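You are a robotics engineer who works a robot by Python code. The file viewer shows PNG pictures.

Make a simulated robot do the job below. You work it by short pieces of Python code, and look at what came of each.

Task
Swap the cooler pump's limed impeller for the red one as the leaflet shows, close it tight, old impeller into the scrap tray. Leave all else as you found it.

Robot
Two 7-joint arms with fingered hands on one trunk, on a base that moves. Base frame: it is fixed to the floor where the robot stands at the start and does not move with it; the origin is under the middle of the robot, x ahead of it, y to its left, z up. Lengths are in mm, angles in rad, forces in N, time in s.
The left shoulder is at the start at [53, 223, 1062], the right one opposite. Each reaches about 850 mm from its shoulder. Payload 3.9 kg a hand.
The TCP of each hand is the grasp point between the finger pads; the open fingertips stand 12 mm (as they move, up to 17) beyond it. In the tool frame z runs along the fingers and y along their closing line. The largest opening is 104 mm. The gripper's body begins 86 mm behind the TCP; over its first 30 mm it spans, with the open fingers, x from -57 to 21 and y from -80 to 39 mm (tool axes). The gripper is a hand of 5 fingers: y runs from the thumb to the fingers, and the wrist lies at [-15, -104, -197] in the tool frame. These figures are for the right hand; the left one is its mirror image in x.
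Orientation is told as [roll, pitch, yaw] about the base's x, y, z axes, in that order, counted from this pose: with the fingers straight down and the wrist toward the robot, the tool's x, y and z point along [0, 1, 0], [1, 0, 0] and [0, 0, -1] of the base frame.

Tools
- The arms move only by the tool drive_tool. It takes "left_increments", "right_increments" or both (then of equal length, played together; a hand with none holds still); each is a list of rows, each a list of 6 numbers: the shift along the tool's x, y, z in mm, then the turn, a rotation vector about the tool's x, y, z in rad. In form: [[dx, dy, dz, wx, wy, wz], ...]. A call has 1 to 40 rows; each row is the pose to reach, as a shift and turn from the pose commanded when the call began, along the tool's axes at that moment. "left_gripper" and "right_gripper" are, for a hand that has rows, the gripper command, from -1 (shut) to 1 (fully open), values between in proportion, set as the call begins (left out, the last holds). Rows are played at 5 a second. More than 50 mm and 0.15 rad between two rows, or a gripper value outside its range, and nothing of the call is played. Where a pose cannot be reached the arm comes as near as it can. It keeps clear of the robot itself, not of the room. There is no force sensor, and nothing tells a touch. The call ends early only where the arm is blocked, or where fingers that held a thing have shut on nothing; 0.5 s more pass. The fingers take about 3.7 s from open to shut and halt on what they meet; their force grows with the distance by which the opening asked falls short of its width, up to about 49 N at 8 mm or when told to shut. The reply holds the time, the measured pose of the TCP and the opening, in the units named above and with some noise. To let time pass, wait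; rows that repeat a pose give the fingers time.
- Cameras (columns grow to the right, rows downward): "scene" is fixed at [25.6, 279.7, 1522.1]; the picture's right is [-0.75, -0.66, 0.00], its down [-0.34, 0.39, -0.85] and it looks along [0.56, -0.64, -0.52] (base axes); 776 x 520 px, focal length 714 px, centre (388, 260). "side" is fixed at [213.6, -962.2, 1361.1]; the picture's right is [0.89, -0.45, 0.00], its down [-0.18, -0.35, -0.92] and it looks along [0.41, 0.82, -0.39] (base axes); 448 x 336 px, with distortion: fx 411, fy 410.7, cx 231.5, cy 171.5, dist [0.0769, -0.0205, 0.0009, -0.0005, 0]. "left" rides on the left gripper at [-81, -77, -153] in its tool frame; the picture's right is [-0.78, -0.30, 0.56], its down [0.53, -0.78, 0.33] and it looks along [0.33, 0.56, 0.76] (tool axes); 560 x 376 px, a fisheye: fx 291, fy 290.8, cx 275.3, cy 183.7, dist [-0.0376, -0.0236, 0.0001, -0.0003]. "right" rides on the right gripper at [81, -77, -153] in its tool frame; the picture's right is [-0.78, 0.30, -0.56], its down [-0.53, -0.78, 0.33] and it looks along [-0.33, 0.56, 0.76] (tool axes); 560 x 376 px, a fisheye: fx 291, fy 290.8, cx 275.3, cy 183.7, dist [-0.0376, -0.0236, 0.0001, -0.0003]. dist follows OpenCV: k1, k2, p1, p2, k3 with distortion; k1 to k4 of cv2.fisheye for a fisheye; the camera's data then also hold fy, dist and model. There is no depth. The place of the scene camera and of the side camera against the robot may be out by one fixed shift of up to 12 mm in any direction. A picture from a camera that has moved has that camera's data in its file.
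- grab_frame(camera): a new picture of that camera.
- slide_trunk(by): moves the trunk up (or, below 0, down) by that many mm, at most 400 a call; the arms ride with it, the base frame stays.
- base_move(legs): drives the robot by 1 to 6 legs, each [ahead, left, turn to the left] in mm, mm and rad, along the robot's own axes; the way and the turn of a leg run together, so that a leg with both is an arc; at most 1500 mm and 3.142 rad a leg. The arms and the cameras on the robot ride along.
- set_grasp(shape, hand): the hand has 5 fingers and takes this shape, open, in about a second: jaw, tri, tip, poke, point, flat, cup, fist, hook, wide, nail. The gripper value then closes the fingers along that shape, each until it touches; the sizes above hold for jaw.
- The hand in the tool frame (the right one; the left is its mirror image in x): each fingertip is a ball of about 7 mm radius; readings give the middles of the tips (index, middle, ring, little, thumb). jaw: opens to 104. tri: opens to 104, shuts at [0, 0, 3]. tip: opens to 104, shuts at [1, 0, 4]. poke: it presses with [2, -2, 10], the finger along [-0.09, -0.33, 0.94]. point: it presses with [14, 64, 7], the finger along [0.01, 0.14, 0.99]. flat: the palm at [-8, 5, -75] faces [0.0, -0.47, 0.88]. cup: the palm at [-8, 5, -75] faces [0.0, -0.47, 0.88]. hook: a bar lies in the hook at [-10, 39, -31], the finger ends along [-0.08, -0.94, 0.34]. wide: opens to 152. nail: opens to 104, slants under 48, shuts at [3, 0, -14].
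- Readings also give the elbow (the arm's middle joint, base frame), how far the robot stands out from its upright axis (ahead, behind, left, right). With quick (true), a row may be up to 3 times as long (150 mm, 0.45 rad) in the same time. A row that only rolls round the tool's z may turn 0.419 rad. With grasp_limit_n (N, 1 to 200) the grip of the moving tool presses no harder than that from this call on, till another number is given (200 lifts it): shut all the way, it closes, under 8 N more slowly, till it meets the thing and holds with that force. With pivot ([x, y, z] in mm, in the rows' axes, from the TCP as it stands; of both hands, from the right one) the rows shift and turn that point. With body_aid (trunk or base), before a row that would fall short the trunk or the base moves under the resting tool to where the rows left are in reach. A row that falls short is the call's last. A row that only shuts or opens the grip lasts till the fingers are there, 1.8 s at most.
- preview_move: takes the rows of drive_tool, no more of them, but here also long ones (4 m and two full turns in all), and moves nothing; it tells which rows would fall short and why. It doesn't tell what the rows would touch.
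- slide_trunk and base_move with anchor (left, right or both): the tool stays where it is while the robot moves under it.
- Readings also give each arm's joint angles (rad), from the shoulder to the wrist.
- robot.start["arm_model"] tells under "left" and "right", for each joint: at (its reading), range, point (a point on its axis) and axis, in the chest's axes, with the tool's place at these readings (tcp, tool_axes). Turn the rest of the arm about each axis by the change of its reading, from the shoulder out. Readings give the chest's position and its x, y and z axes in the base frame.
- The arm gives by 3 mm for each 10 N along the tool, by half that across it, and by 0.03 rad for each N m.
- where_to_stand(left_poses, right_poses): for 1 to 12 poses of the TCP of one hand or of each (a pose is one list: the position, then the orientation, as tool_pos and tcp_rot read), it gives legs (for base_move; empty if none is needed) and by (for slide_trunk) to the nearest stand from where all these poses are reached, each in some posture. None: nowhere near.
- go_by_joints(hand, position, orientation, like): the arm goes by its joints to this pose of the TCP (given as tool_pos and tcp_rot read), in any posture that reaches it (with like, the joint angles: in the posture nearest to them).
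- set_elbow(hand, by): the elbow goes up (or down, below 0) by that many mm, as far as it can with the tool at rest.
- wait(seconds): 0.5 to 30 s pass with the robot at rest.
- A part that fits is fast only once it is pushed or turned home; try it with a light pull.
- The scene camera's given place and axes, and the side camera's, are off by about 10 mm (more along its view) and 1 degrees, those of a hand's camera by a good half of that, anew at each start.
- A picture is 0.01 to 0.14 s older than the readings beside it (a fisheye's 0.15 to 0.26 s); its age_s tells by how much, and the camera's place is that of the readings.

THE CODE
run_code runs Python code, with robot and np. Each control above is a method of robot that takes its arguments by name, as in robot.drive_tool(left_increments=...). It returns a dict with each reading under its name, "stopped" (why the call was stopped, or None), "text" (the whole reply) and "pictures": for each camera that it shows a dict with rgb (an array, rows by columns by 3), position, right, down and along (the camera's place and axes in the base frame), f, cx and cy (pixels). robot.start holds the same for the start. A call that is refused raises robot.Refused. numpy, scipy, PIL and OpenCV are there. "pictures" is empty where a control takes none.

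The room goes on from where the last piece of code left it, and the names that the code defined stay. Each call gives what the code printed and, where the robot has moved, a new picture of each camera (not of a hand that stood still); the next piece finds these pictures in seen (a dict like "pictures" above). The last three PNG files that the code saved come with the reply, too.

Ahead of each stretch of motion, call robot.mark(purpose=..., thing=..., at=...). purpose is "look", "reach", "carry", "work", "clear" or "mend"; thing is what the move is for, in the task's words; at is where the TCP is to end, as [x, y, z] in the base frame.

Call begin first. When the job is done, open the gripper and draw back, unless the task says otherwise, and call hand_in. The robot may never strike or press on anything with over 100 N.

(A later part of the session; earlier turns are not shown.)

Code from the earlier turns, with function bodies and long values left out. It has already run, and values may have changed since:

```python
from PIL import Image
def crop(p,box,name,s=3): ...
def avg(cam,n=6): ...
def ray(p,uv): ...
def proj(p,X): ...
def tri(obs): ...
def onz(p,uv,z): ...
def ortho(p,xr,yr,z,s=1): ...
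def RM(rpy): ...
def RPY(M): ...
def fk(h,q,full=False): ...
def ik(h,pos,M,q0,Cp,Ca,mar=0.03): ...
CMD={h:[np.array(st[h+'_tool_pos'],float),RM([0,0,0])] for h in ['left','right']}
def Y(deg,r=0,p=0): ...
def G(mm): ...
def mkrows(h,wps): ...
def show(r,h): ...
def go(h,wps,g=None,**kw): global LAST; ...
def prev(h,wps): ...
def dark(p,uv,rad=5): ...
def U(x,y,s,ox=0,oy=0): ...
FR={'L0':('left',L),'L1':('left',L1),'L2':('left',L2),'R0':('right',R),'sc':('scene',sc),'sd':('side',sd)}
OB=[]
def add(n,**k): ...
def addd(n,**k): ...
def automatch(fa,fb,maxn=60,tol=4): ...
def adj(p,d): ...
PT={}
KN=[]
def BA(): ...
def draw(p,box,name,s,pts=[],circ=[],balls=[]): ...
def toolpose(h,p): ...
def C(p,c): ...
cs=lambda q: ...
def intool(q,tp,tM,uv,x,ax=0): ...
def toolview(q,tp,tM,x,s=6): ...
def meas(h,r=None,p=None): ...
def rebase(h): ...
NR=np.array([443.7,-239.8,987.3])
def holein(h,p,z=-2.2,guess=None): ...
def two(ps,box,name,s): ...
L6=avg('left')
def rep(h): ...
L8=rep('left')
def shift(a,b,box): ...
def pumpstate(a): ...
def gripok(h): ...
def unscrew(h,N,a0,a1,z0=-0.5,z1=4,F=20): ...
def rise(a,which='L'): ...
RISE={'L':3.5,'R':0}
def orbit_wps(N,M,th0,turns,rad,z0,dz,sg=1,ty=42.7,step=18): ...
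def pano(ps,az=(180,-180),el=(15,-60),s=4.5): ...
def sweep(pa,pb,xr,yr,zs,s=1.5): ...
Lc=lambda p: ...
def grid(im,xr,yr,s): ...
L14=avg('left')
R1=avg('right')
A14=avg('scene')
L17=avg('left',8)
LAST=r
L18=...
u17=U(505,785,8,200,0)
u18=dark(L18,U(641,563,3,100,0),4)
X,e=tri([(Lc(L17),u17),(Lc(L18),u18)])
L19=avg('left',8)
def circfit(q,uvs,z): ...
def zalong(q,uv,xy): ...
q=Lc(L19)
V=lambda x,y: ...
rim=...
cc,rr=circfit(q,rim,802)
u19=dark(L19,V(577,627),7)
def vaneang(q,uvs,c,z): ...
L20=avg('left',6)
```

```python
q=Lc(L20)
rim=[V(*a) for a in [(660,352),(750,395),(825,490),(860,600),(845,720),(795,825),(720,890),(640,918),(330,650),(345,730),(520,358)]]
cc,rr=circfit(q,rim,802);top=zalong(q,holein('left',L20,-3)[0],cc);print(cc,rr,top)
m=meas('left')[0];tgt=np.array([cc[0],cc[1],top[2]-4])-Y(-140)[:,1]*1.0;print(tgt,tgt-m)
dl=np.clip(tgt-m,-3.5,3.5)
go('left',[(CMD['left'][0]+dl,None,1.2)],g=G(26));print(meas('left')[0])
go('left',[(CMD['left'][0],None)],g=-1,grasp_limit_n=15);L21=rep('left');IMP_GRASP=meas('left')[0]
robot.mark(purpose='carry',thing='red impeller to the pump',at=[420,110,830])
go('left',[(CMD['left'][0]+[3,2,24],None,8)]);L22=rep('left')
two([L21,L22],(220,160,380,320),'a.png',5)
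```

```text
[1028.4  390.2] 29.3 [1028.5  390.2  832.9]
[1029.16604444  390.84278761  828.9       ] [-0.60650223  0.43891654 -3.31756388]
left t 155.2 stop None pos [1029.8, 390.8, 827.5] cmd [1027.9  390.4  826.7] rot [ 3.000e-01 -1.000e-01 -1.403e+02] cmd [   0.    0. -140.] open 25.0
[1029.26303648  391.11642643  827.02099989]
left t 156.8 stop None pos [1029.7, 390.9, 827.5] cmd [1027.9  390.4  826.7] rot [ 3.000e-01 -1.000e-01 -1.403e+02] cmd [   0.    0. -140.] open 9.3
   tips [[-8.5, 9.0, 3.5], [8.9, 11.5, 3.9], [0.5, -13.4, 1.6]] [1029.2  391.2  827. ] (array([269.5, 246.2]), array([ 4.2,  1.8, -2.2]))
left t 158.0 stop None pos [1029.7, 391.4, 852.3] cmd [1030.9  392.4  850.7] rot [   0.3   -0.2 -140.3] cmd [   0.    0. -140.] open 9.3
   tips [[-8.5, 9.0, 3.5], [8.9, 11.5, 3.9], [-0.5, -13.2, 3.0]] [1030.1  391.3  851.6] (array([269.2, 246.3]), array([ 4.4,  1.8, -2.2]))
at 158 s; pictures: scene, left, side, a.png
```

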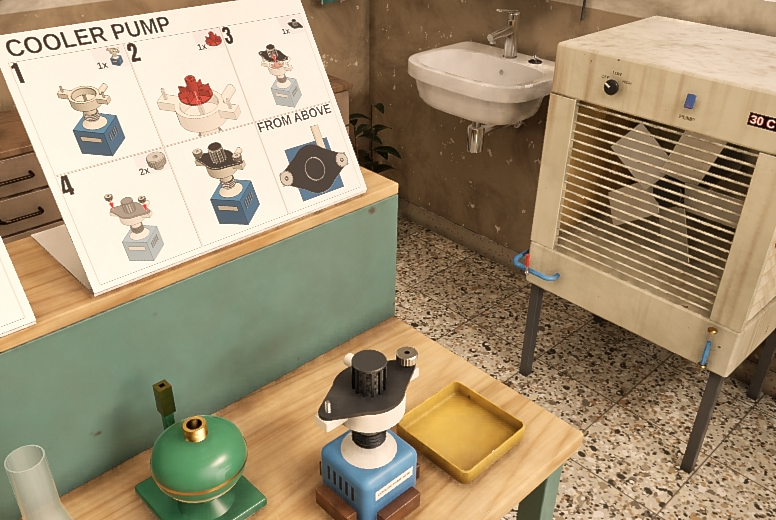

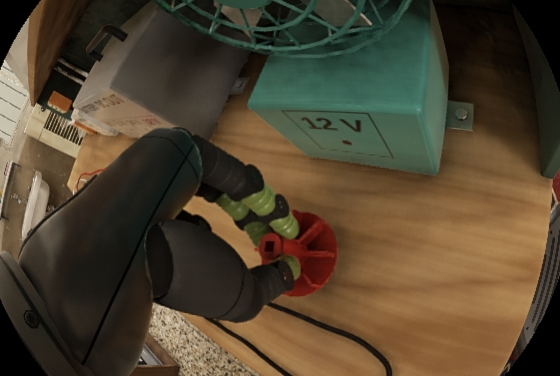

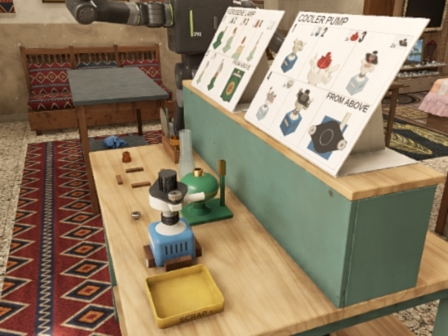

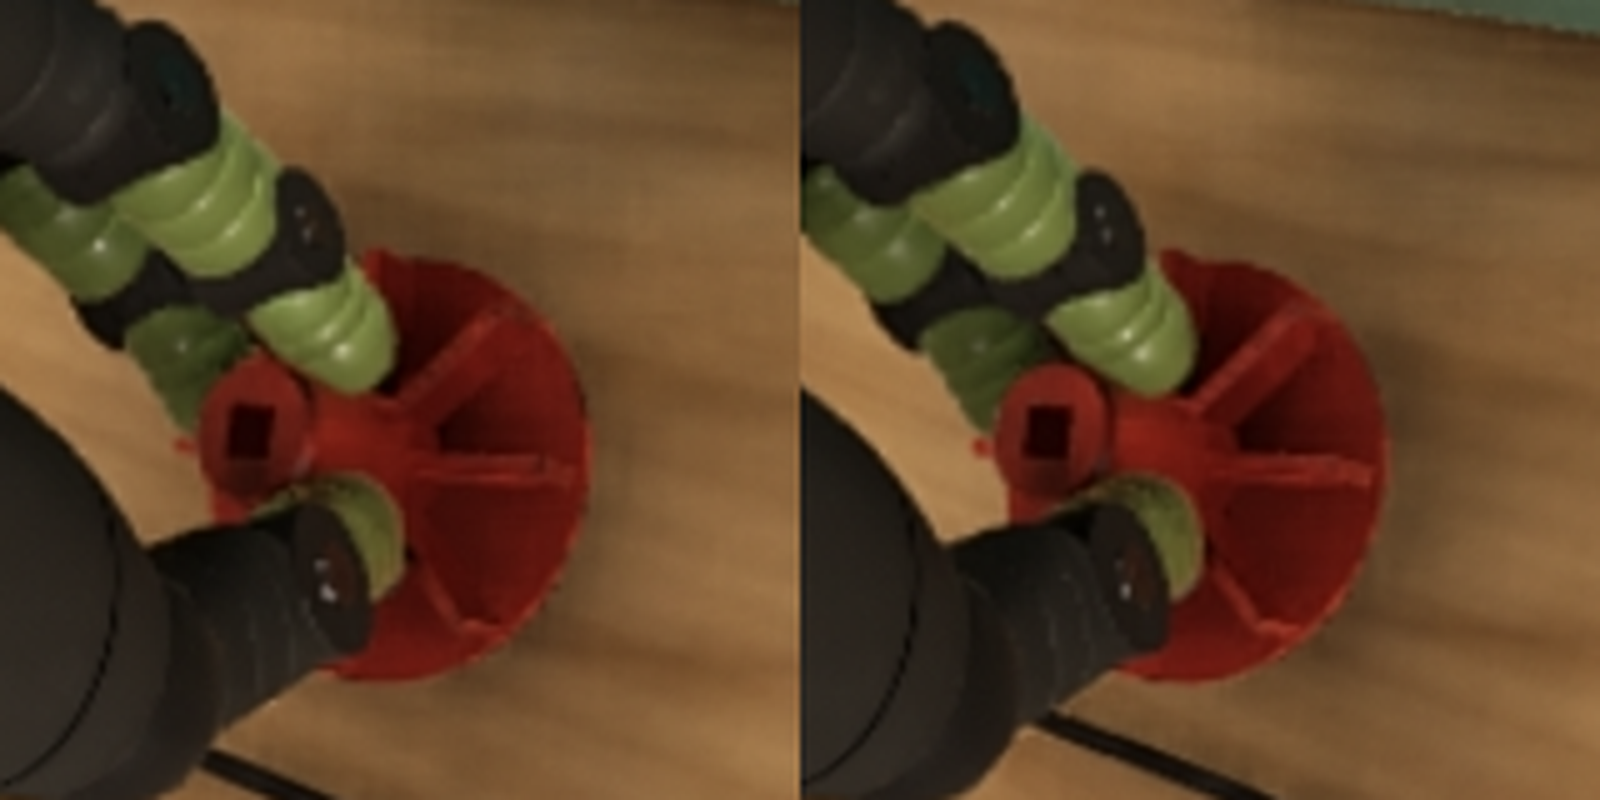

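```python
R4=avg('right',3);print('nut seen at',onz(C(R4,'right'),(257,124),812))
def twist(p0,p1):
    th=(p1[2]-p0[2]+np.pi)%(2*np.pi)-np.pi;c,s=np.cos(p0[2]),np.sin(p0[2]);d=np.array([[c,s],[-s,c]])@(np.array(p1[:2])-p0[:2])
    Vm=np.eye(2) if abs(th)<1e-6 else np.array([[np.sin(th),-(1-np.cos(th))],[1-np.cos(th),np.sin(th)]])/th
    return [float(x) for x in np.r_[np.linalg.solve(Vm,d),th]]
def UV(u,v,h): return np.array([u*.9957+v*.092,-u*.092+v*.9957,h])
go('left',[([1075,420,900],Y(-139),35),([1265,560,1120],Y(-134),45)]);rep('left')
p0_=np.array(LAST['robot x, y, heading']);ps=[p0_,UV(730,1175,-1.664),UV(400,1175,-1.664)]
legs=[twist(a,b) for a,b in zip(ps,ps[1:])];print(legs,LAST['stands out'])
r=robot.base_move(legs=legs);LAST=r;print(r['stopped'],r['robot x, y, heading'],r['text'][-30:],r['left_opening'])
if not r['stopped']:
    ps=[np.array(r['robot x, y, heading']),UV(-45,639,-0.093)]
    r=robot.base_move(legs=[twist(*ps)]);LAST=r;print(r['stopped'],r['robot x, y, heading'],r['text'][-30:],r['left_opening'])
rep('left');
```

```text
nut seen at [417.4  27.5 812. ]
left t 161.1 stop None pos [1263.7, 561.3, 1121.3] cmd [1265.  560. 1120.] rot [ 3.00e-01 -1.00e-01 -1.34e+02] cmd [   0.    0. -134.] open 9.3
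   tips [[-8.5, 9.0, 3.5], [8.9, 11.5, 3.9], [0.0, -12.5, 2.2]] [1264.   561.5 1121.8] (array([269.1, 245.9]), array([ 4.4,  2. , -2.2]))
[[-132.2488803326963, -184.24344671679157, -0.019000000000000128], [0.3524080364063267, -329.9804221004269, 0.0]] [446.0, 309.0, 616.0, 599.0]
None [498.0, 1137.0, -1.661] .001], [-0.001, -0.0008, 1.0]] 9.4
None [22.3, 629.1, -0.057] 014, 0.9998]]
cut short: leg 1 10.0
   tips [[-8.5, 9.0, 3.5], [8.9, 10.9, 2.4], [-0.5, -14.8, 1.1]] [ 413.6  891.2 1120.4] (array([269.1, 246. ]), array([ 4.3,  2. , -2.2]))
at 170 s; pictures: scene, right, left, side
```

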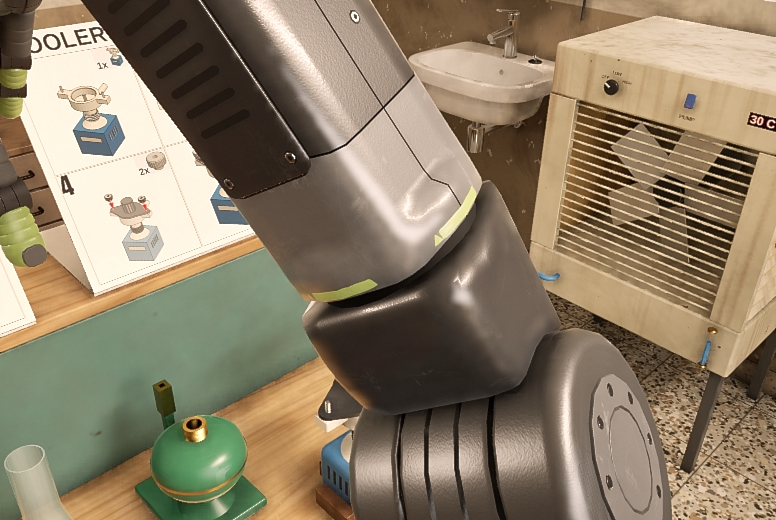

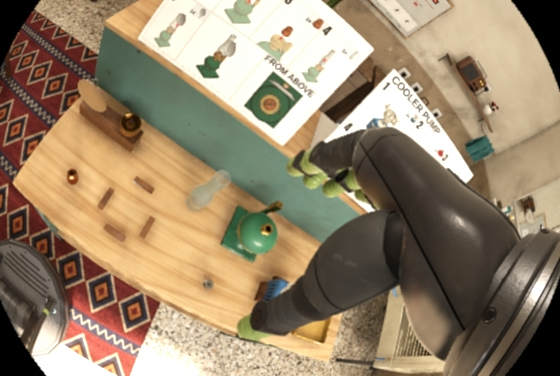

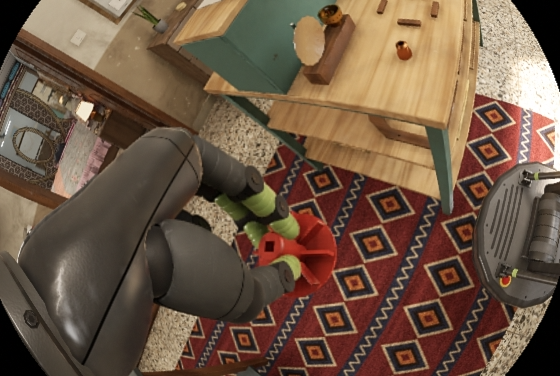

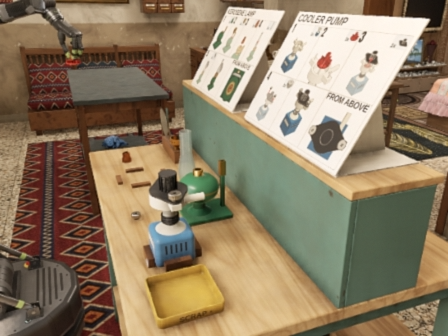

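```python
r=robot.base_move(legs=[twist(np.array(LAST['robot x, y, heading']),np.array([-15,-110,-0.06]))]);LAST=r;print(r['stopped'],r['robot x, y, heading'],r['text'][-30:],r['left_opening'])
robot.mark(purpose='reach',thing='right thumb nut of the pump cover',at=NR.tolist())
r=robot.set_grasp(shape='tri',hand='right');LAST=r
rebase('left');rebase('right');R5=avg('right');A20=avg('scene');B20=avg('side');pumpstate(A20)
def settle(p,M,d): 
    p=np.array(p,float);d=np.array(d,float);d=d/np.linalg.norm(d);return [(p-2.5*d,M,42),(p-0.7*d,M),(p,M)]
w1=settle([420,-330,1130],Y(-12),[0,1,-1]);w2=settle([443,-242,1045],Y(-55),[0,1,-1])
prev('right',w1+w2+[(NR,Y(-57)),(NR,Y(42))])
go('right',w1,g=G(40));R6=avg('right');A21=avg('scene');B21=avg('side');T21=(meas('right'),LAST['right_fingertips'])
go('right',w2);R7=avg('right');A22=avg('scene');B22=avg('side');T22=(meas('right'),LAST['right_fingertips'])
crop(R6,(0,0,560,376),'a.png',2.5);crop(R7,(0,0,560,376),'b.png',2.5);crop(A22,(300,220,520,450),'c.png',5)
```

```text
None [-7.7, -115.3, -0.035] ], [-0.0004, -0.0213, 0.9998]] 9.1
   pump: lugL (-0.6, 0.0, 0.85) lugR (0.2, 0.6, 0.97) label (0.0, 0.4, 0.95)
every row is in reach
right fingertips at the last pose, as now bent (base frame): [[481.0, -192.0, 983.0], [493.0, -204.0, 982.0], [454.0, -260.0, 1039.0], [462.0, -270.0, 1043.0], [399.0, -277.0, 985.0]]
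right t 179.5 stop None pos [420.4, -328.3, 1130.5] cmd [ 420. -330. 1130.] rot [ -0.2   0.  -11.9] cmd [  0.   0. -12.] open 40.2
right t 181.6 stop None pos [442.7, -238.5, 1042.3] cmd [ 443. -242. 1045.] rot [ -0.2   0.1 -55.2] cmd [  0.   0. -55.] open 40.2
at 182 s; pictures: scene, right, left, side, a.png, b.png, c.png
```

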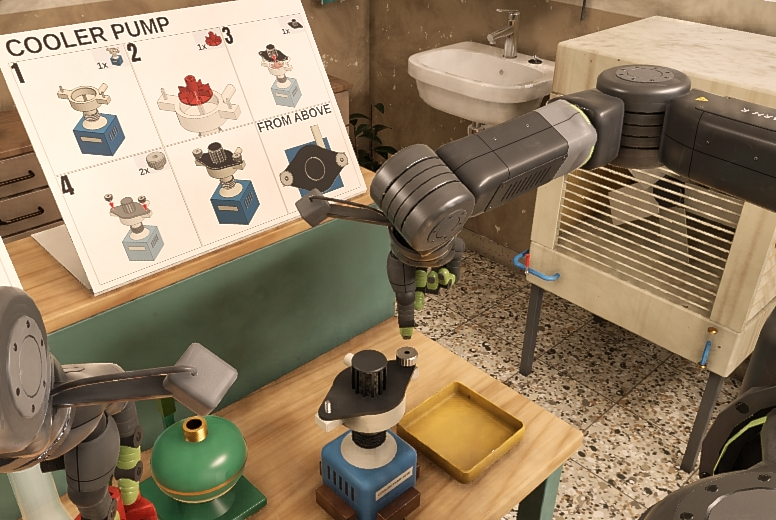

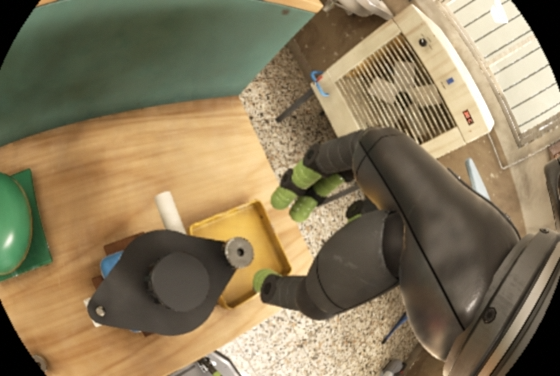

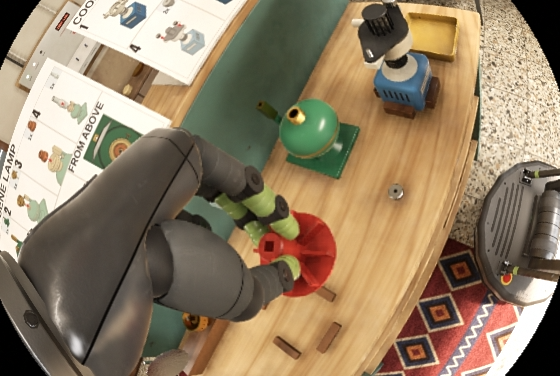

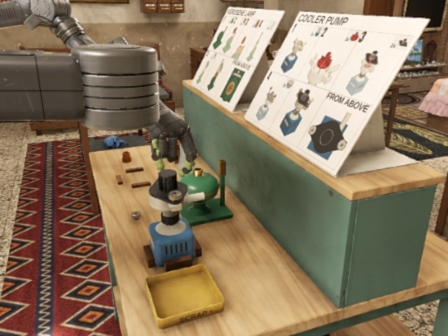

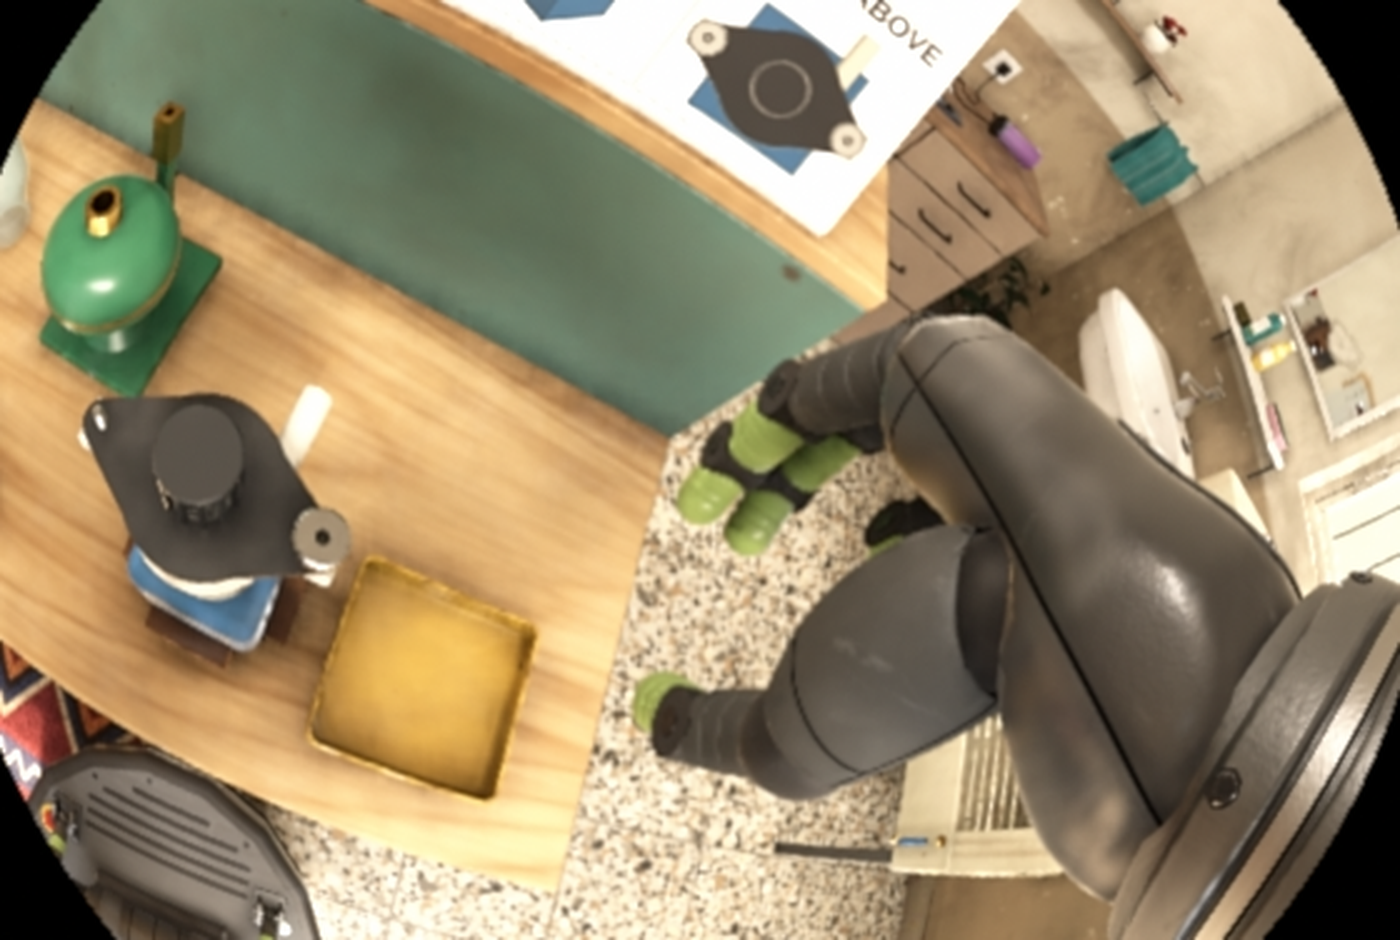

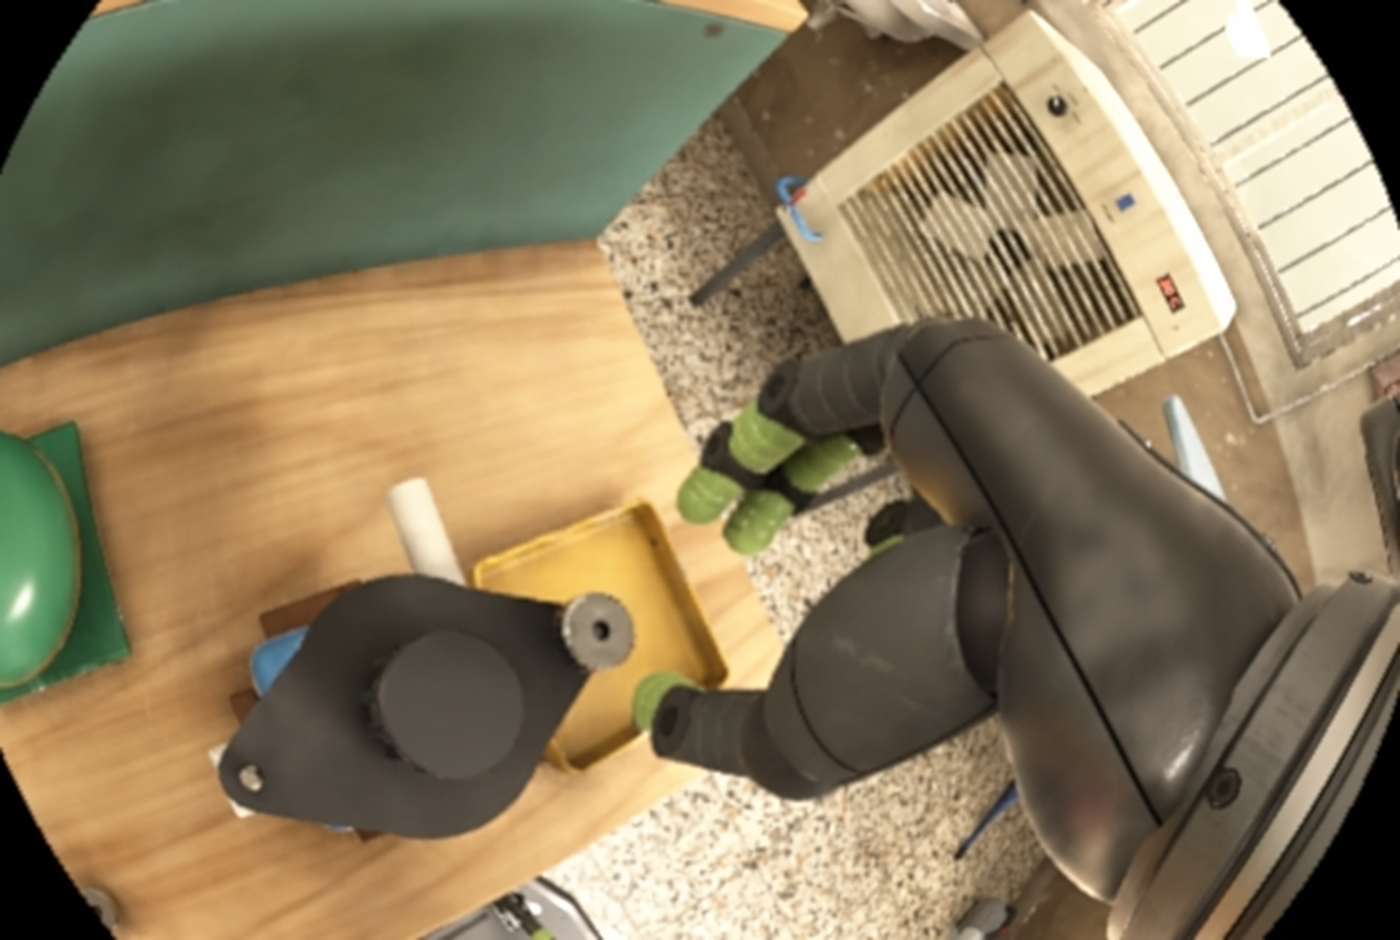

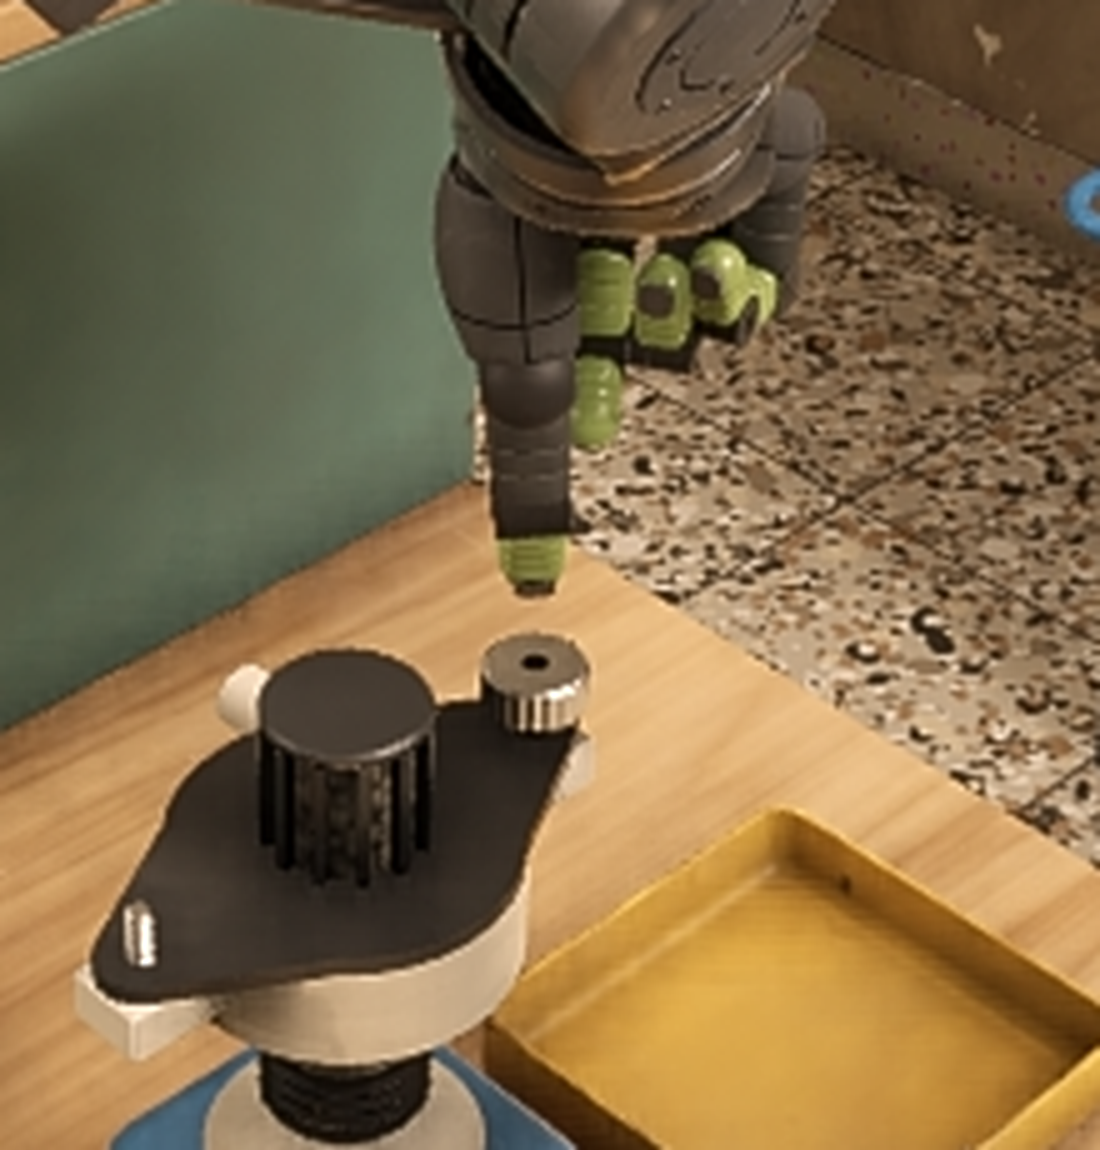

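```python
L23=avg('left')
for k,c,p in [('R1','right',R1),('R5','right',R5),('R6','right',R6),('R7','right',R7),('L6','left',L6),('L14','left',L14),('L23','left',L23),('L8','left',L8)]: FR[k]=(c,p)
def track(new,old,frames,rmm,pics={}):
    for f in frames:
        c,p=FR[f];p=pics.get(f,p);q=C(p,c);X=PT[old] if isinstance(old,str) else np.array(old);u=proj(q,X)
        if not(8<u[0]<p['rgb'].shape[1]-8 and 8<u[1]<p['rgb'].shape[0]-8): continue
        rad=max(3,int(round(rmm*p['f']/np.linalg.norm(X-q['position']))));uv=dark(p,u,rad);OB.append((new,f,uv));print(new,f,np.round(np.array(uv)-u,1),end='; ')
    print()
track('nutR2','nutR',['R1','R5','R6','R7','L14','sc'],7,{'sc':A22})
track('lamp','lamp',['R1','R5','R6','L6','L14','L23'],11)
track('post','post',['R6','L6','L14'],6)
track('nutT',[419.5,27,817.5],['L14','L23'],8)
addd('spot',R6=U(791,272,2.5),R7=U(714,30,2.5));track('spot','spot',['R5'],12)
add('knob2',R6=U(198,454,2.5),R7=U(450,705,2.5),sc=U(348,705,5,300,220))
add('wallc',R6=U(671,438,2.5),R7=U(598,238,2.5))
add('lampb1',R6=U(137,394,2.5),R7=U(129,652,2.5),L6=U(993,566,2.8))
add('lampb2',R6=U(221,262,2.5),R7=U(76,423,2.5),L6=U(1077,312,2.8))
add('tspot',R7=U(655,541,2.5))
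addd('cknob',R7=U(1057,106,2.5));OB.append(('cknob','sc',dark(A14,(611,87),10)))
print(automatch('R5','R6',25),automatch('R6','R7',25))
# thin the old automatic matches to keep the fit quick
OB[:]=[o for o in OB if not(o[0][:3] in('_L0','_L1') and int(o[0][5:])%2)]
tp,tM=toolpose('right',R7);tr=[tp+tM@np.array(T22[1][i]) for i in (0,1,4)]
KN+= [('R7',tr[0],U(702,500,2.5),1.5),('R7',tr[1],U(747,533,2.5),1.5),('R7',tr[2],U(662,703,2.5),2.5),('sc',tr[1],U(596,422,5,300,220),1.5),('sc',tr[2],U(533,565,5,300,220),2)]
BA()
```

```text
nutR2 R1 [-1.7 -2.2]; nutR2 R5 [ 0.6 -0.2]; nutR2 R6 [-1.9 -0.2]; nutR2 R7 [0.4 1.6]; nutR2 L14 [ 6.4 -1.9]; nutR2 sc [-0.1  0.6]; 
lamp R1 [-1.  -2.2]; lamp R5 [ 0.2 -0. ]; lamp R6 [-1.  -0.8]; lamp L6 [-0.1  1.5]; lamp L14 [ 0.  -0.4]; lamp L23 [0.2 0.1]; 
post R6 [-1.  -1.1]; post L6 [-0.6  1.4]; post L14 [-0.2 -1. ]; 
nutT L14 [1.3 0.4]; nutT L23 [0.6 0.2]; 
spot R5 [-0.1 -0.3]; 
25 6
left [-1.1 -4.2 16.8 -5.2 -2.2  6. ] [0.6 0.6 0.8 2.4 2.1 2.3]
right [-2.2 -2.   4.2 -4.  -2.8  7.2] [0.6 0.7 1.1 2.8 2.1 1.9]
scene [ -2.8   4.9   4.7   6.9   7.3 -15.1] [3.  3.2 2.9 3.8 3.6 3.1]
side [-2.1 12.6  2.8  0.5 -1.3 -4.2] [5.5 5.7 5.4 6.3 6.1 5.8]
rms 0.6481309967566995
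cknob [  726.4 -1338.7   996.8] [ 9.1 24.7  7.4] [('R7', 0.2), ('sc', 0.1)]
knob [ 449.8 -180.6 1007.9] [0.8 0.7 1.6] [('L0', 0.2), ('L1', 0.1), ('L2', 1.2), ('R0', 1.3), ('sc', 1.6), ('sd', 1.6)]
knob2 [ 448.7 -179.3 1009.7] [0.7 0.8 1.5] [('R6', 0.2), ('R7', 0.4), ('sc', 0.5)]
lamp [579.5 -29.5 935.6] [1.  0.9 1.5] [('L0', 0.2), ('L1', 0.9), ('R0', 0.3), ('sc', 0.4), ('sd', 1.0), ('R1', 0.6), ('R5', 0.3), ('R6', 0.3), ('L6', 0.4), ('L14', 0.5), ('L23', 0.2)]
lampb1 [526.6 -79.6 808.6] [1.  0.9 2.4] [('L0', 0.2), ('L1', 1.0), ('L2', 0.6), ('sc', 0.5), ('R6', 2.7), ('R7', 1.2), ('L6', 0.7)]
lampb2 [650.1 -90.  815.1] [2.7 1.3 4.4] [('L0', 0.6), ('L1', 0.7), ('L2', 0.8), ('R0', 0.5), ('R6', 1.2), ('R7', 0.3), ('L6', 0.9)]
nutL [ 454.9 -121.1  989.6] [0.6 0.5 1.1] [('L0', 0.5), ('L1', 0.2), ('L2', 0.3), ('R0', 0.1), ('sc', 0.1)]
nutR [ 443.7 -239.7  990. ] [0.6 0.7 1. ] [('L0', 0.4), ('L1', 0.8), ('L2', 0.2), ('R0', 0.7), ('sc', 0.2), ('sd', 1.6)]
nutR2 [ 442.8 -239.   991.4] [0.5 0.6 1. ] [('R1', 0.5), ('R5', 0.5), ('R6', 0.3), ('R7', 0.2), ('L14', 5.1), ('sc', 0.8)]
nutT [418.5  27.2 817.3] [1.1 1.  3.2] [('L14', 0.1), ('L23', 0.1)]
post [648.  -34.6 949. ] [1.8 1.3 2. ] [('L0', 0.3), ('L1', 0.9), ('R0', 1.1), ('sd', 0.4), ('R6', 0.3), ('L6', 0.6), ('L14', 0.6)]
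spot [ 678.1 -435.6 1021.1] [1.7 1.4 1.6] [('L2', 0.7), ('R0', 0.1), ('sc', 0.4), ('sd', 1.2), ('R6', 0.4), ('R7', 0.3), ('R5', 0.3)]
tspot [ 451.3 -397.3  811.7] [1.5 3.1 4.1] [('L1', 0.2), ('L2', 0.4), ('sc', 0.1), ('R7', 0.5)]
wallc [ 675.1 -490.8  799.5] [2.  2.  2.7] [('L0', 2.3), ('L1', 0.5), ('L2', 1.1), ('R0', 0.9), ('sc', 0.9), ('sd', 0.9), ('R6', 0.1), ('R7', 0.4)]
at 182 s; pictures: none, as the robot has not moved
```

```python
rebase('right');NR=np.array([442.8,-239.0,986.8])
go('right',[(NR+[0,0,25],Y(-56),16),(NR+[0,0,1],None,12),(NR,None,0.5)],g=G(36));p=rep('right');m=meas('right',p=p)[0]
hx=holein('right',p,m[2]-990.3)[1];dl=Y(-56)@[hx[0],hx[1]-0.3,0];dl[2]=NR[2]-m[2];print(dl);dl=np.clip(dl,-2.5,2.5)
robot.mark(purpose='work',thing='right thumb nut: unscrew',at=NR.tolist())
NRc=NR+dl*0.8
go('right',[(NRc,None,1)],g=G(30))
go('right',[(NRc,None)],g=G(14),grasp_limit_n=25);p0=rep('right');a0=avg('scene',3);pumpstate(a0)
go('right',[(NRc,Y(-20),35,0.14)]);p1=rep('right');a1=avg('scene',3);pumpstate(a1)
two([p0,p1],(200,160,360,320),'a.png',5);two([a0,a1],(350,300,450,400),'b.png',8)
```

```text
right t 183.2 stop None pos [444.4, -237.0, 987.2] cmd [ 442.8 -239.   986.8] rot [ -0.2   0.1 -55.7] cmd [  0.   0. -56.] open 34.9
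   tips [[9.0, 25.7, 3.7], [-9.0, 24.8, 4.7], [-0.1, -26.4, 3.1]] [ 444.3 -237.9  987.9] (array([285.1, 238.7]), array([-1.5,  0.7, -2.2]))
[-0.99289473 -1.03158134 -1.07794512]
right t 184.4 stop None pos [443.3, -238.6, 985.7] cmd [ 442.  -239.8  985.9] rot [ -0.2   0.1 -55.7] cmd [  0.   0. -56.] open 29.8
right t 186.5 stop None pos [442.7, -238.5, 987.1] cmd [ 442.  -239.8  985.9] rot [ -0.2   0.1 -55.7] cmd [  0.   0. -56.] open 17.9
   tips [[9.3, 15.0, 2.9], [-8.7, 16.1, 4.4], [0.6, -16.3, 2.7]] [ 442.6 -239.   986.8] (array([283.8, 238.2]), array([-0.5,  0.5, -2.2]))
   pump: lugL (-0.8, 0.0, 0.84) lugR (0.2, 1.0, 0.89) label (0.0, 0.4, 0.95)
right t 188.1 stop None pos [442.4, -239.5, 987.6] cmd [ 442.  -239.8  985.9] rot [ -0.1   0.1 -19.9] cmd [  0.   0. -20.] open 17.2
   tips [[9.3, 15.0, 2.9], [-8.7, 16.1, 4.4], [0.6, -16.3, 2.7]] [ 442.1 -239.4  986.8] (array([283.7, 238.3]), array([-0.5,  0.4, -2.2]))
   pump: lugL (-0.4, 0.0, 0.86) lugR (-1.0, 3.6, 0.84) label (0.0, 0.4, 0.95)
at 188 s; pictures: scene, right, side, a.png, b.png
```

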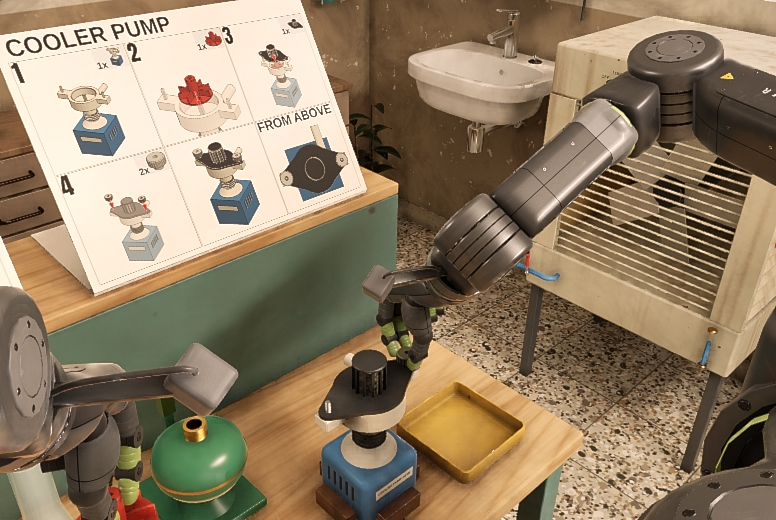

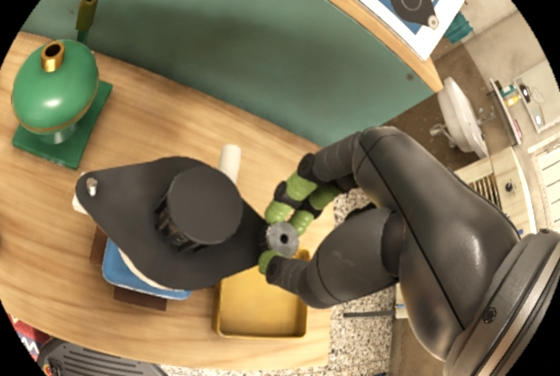

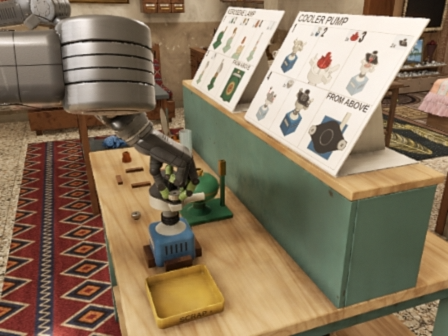

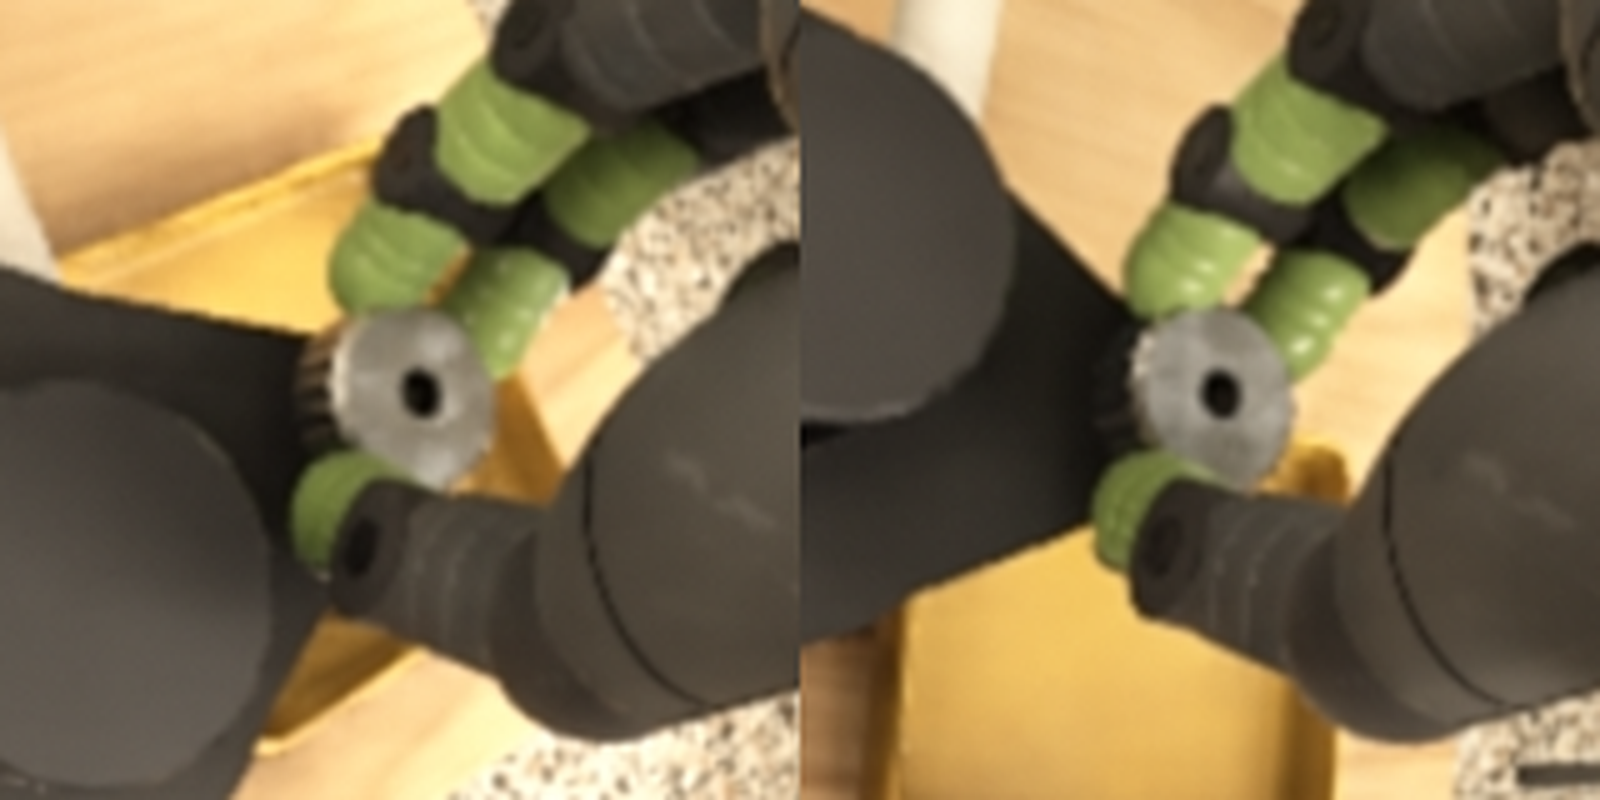

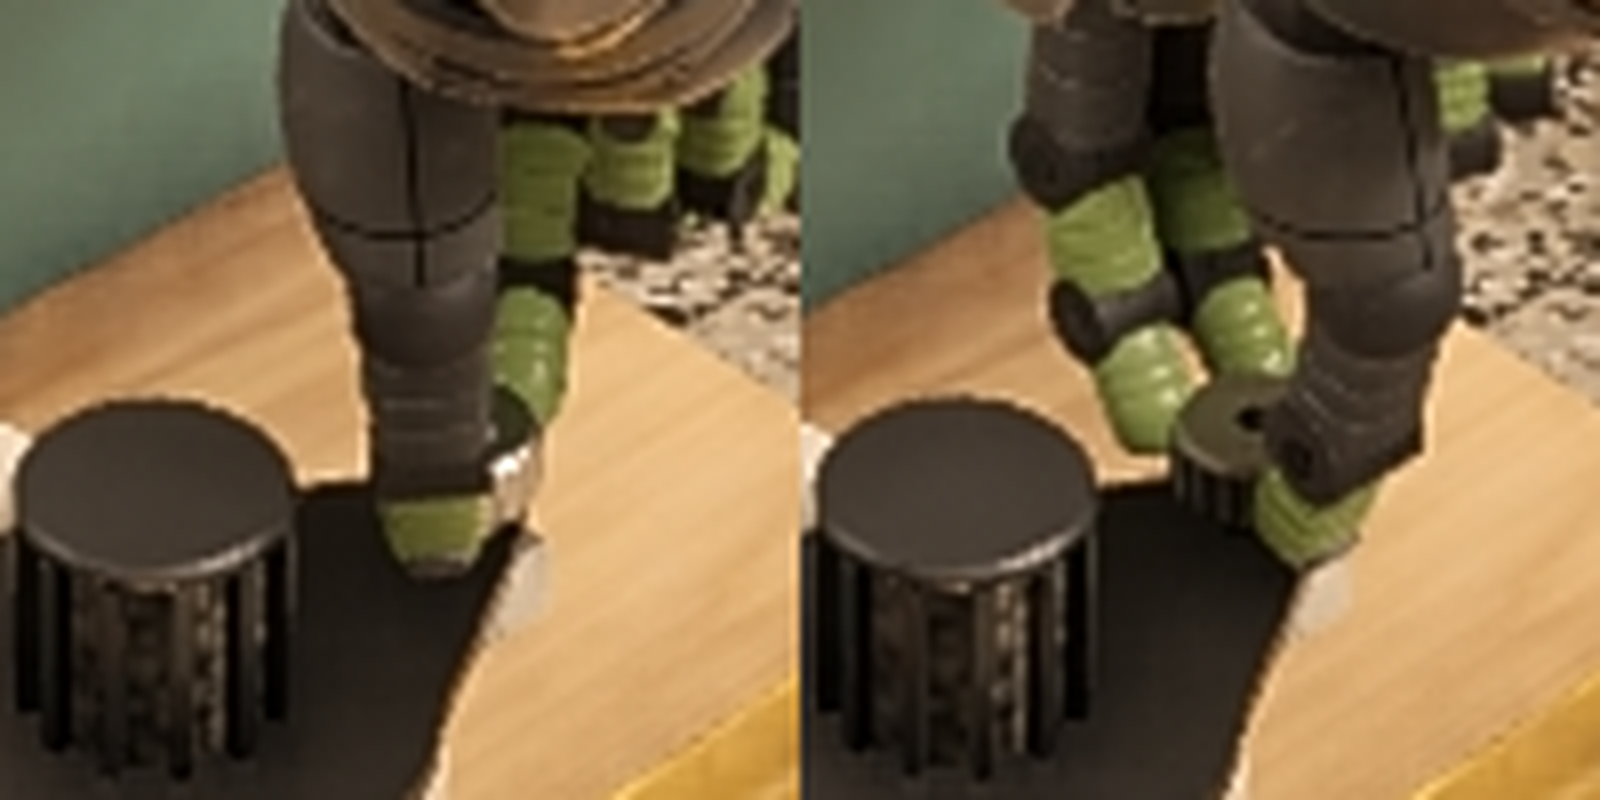

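```python
Mr=Y(20);dr=Mr[:,1]
go('right',[(NRc,Mr,35,0.24)])
go('right',[(NRc,None)],g=G(34));p=rep('right');m=meas('right',p=p)[0];hx=holein('right',p,m[2]-990.5)[1]
nutc=m+Mr@[hx[0],hx[1],0];print('nut',nutc,'offset cmd-meas',NRc-m)
go('right',[(NRc+dr*(42.7-22),Mr,3)],g=G(70));a=avg('scene',4);print(rise(a,'R'),CMD['right'][0]-meas('right')[0],LAST['right_fingertips'][4])
OC=np.array([nutc[0],nutc[1],0])+np.r_[((NRc-m)[:2]+(CMD['right'][0]-meas('right')[0])[:2])/2,NRc[2]];print(OC)
go('right',orbit_wps(OC,Mr,200,1.125,14.8,0,1.2,step=15));a1=avg('scene',4);RISE['R']=1.3;print(rise(a1,'R'),LAST['right_fingertips'][4]);pumpstate(a1)
two([a,a1],(350,300,450,400),'b.png',8)
```

```text
right t 189.2 stop None pos [442.2, -238.7, 987.8] cmd [ 442.  -239.8  985.9] rot [-0.1 -0.1 20.1] cmd [ 0.  0. 20.] open 16.4
right t 191.0 stop None pos [443.5, -238.9, 987.3] cmd [ 442.  -239.8  985.9] rot [ 0.1 -0.1 20.2] cmd [ 0.  0. 20.] open 35.5
   tips [[8.0, 22.5, 4.1], [-7.8, 25.4, 3.5], [0.1, -25.1, 2.6]] [ 443.1 -238.6  987. ] (array([284.1, 240. ]), array([-1.1, -0.5, -2.2]))
nut [ 442.12375511 -239.37948858  986.97062058] offset cmd-meas [-1.10889398 -1.23207771 -1.03297668]
right t 192.8 stop None pos [462.1, -232.7, 984.8] cmd [ 461.5 -232.7  985.9] rot [ 0.1  0.1 20.2] cmd [ 0.  0. 20.] open 67.8
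(np.float64(-2.7), (-3.0, 8.2, 0.94), array([399.3, 361.5])) [-0.25095771 -0.92995983  1.26659988] [0.5, -42.6, 2.5]
[ 441.44382926 -240.46050735  985.9376439 ]
right t 198.8 stop None pos [475.8, -240.2, 988.3] cmd [ 475.3 -239.3  987.1] rot [-0.1  0.1 20.1] cmd [ 0.  0. 20.] open 67.9
(np.float64(5.5), (-0.8, 3.0, 0.94), array([407.1, 350.8])) [-5.7, -41.8, 2.9]
   pump: lugL (0.8, -0.2, 0.85) lugR (0.2, 0.2, 0.88) label (0.8, -0.2, 0.95)
at 199 s; pictures: scene, right, side, b.png
```

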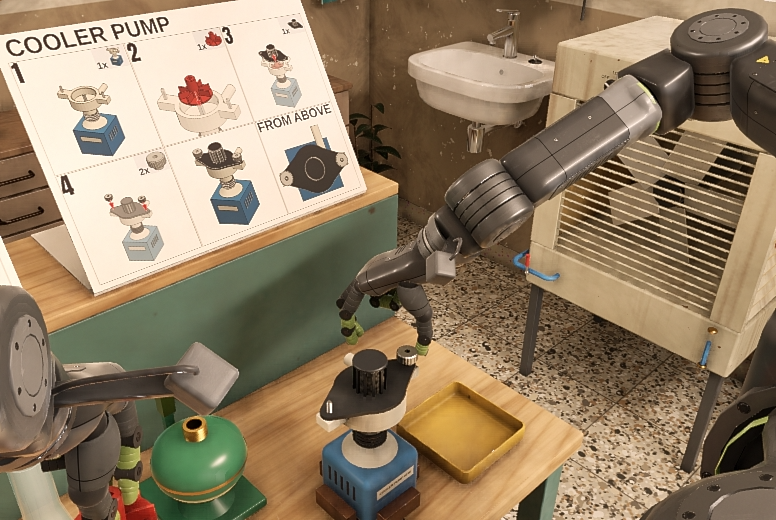

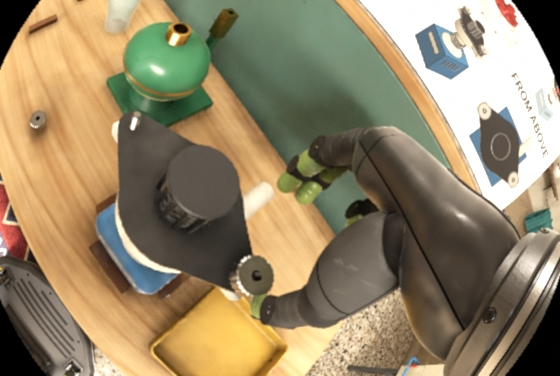

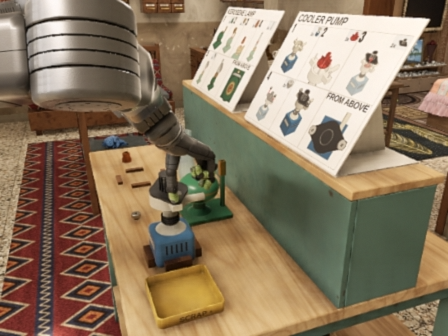

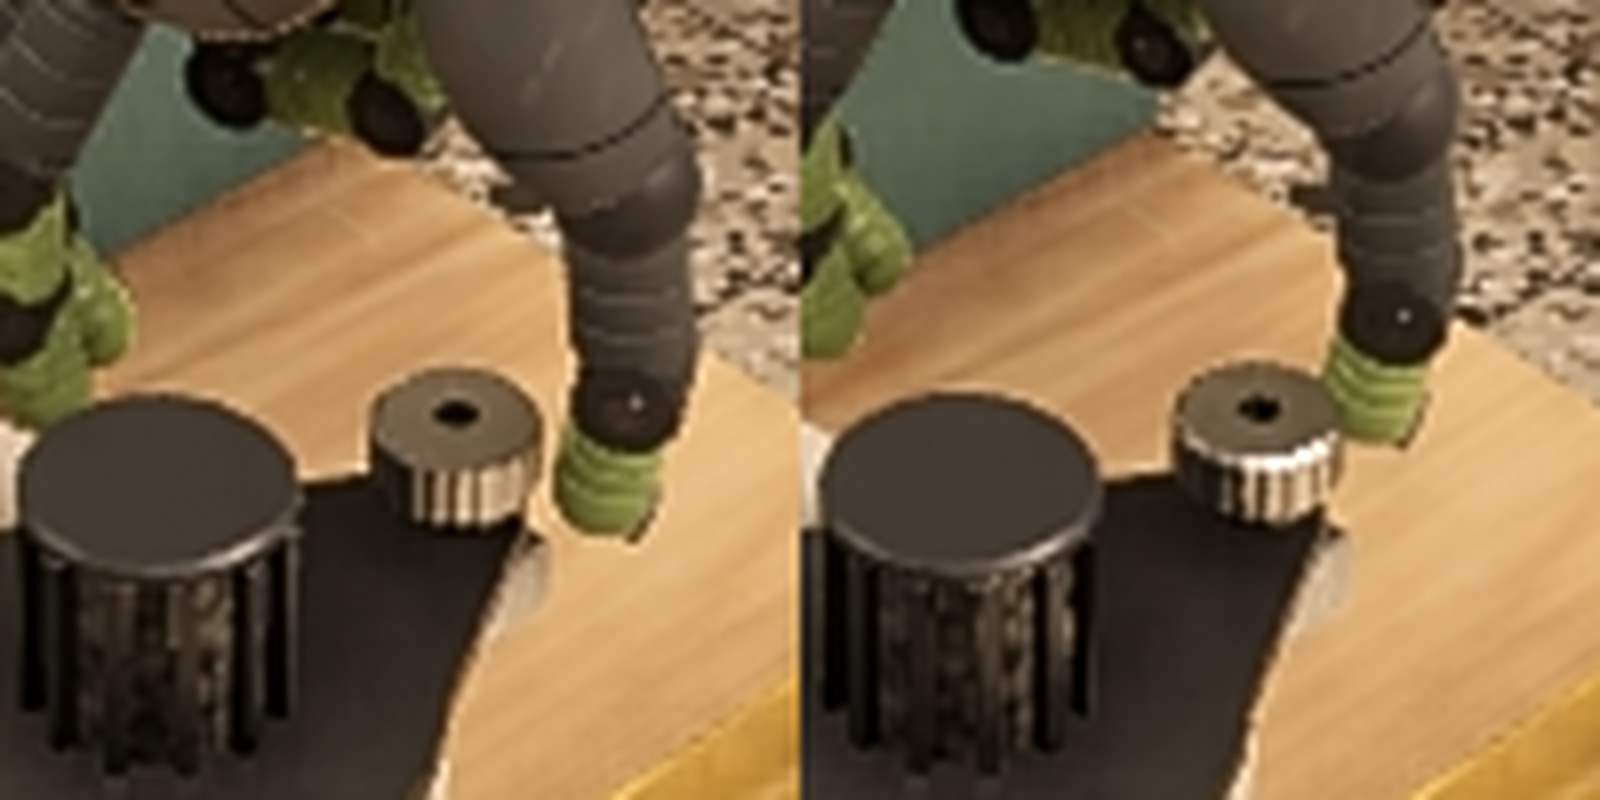

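```python
def riseR(a):
    k=shift(A22,a,(354,358,388,392));n=shift(A22,a,(396,345,415,358));return round((k[1]-n[1])/0.66,1),k,n
print(riseR(a),riseR(a1))
for i in range(2):
    go('right',orbit_wps(OC,Mr,245,1,14.3,1.2+i,1,step=18)[1:]);a2=avg('scene',4);print(riseR(a2),LAST['right_fingertips'][4])
    if riseR(a2)[0]>3.8:break
two([a1,a2],(350,300,450,400),'b.png',8)
```

```text
(0.3, (0.4, -0.4, 0.93), (0.0, -0.6, 0.88)) (1.2, (1.0, -0.6, 0.92), (0.2, -1.4, 0.91))
right t 203.3 stop None pos [475.3, -240.7, 989.7] cmd [ 475.5 -238.8  988.1] rot [ 0.1  0.  19.9] cmd [ 0.  0. 20.] open 69.1
(1.2, (0.0, -1.2, 0.96), (-0.2, -2.0, 0.9)) [-0.9, -44.5, 3.7]
right t 208.0 stop None pos [475.6, -240.2, 989.3] cmd [ 475.5 -238.8  989.1] rot [ 0.   0.1 20.2] cmd [ 0.  0. 20.] open 68.4
(2.7, (0.2, -0.8, 0.94), (-0.2, -2.6, 0.9)) [-3.8, -41.6, 3.4]
at 208 s; pictures: scene, side, b.png
```

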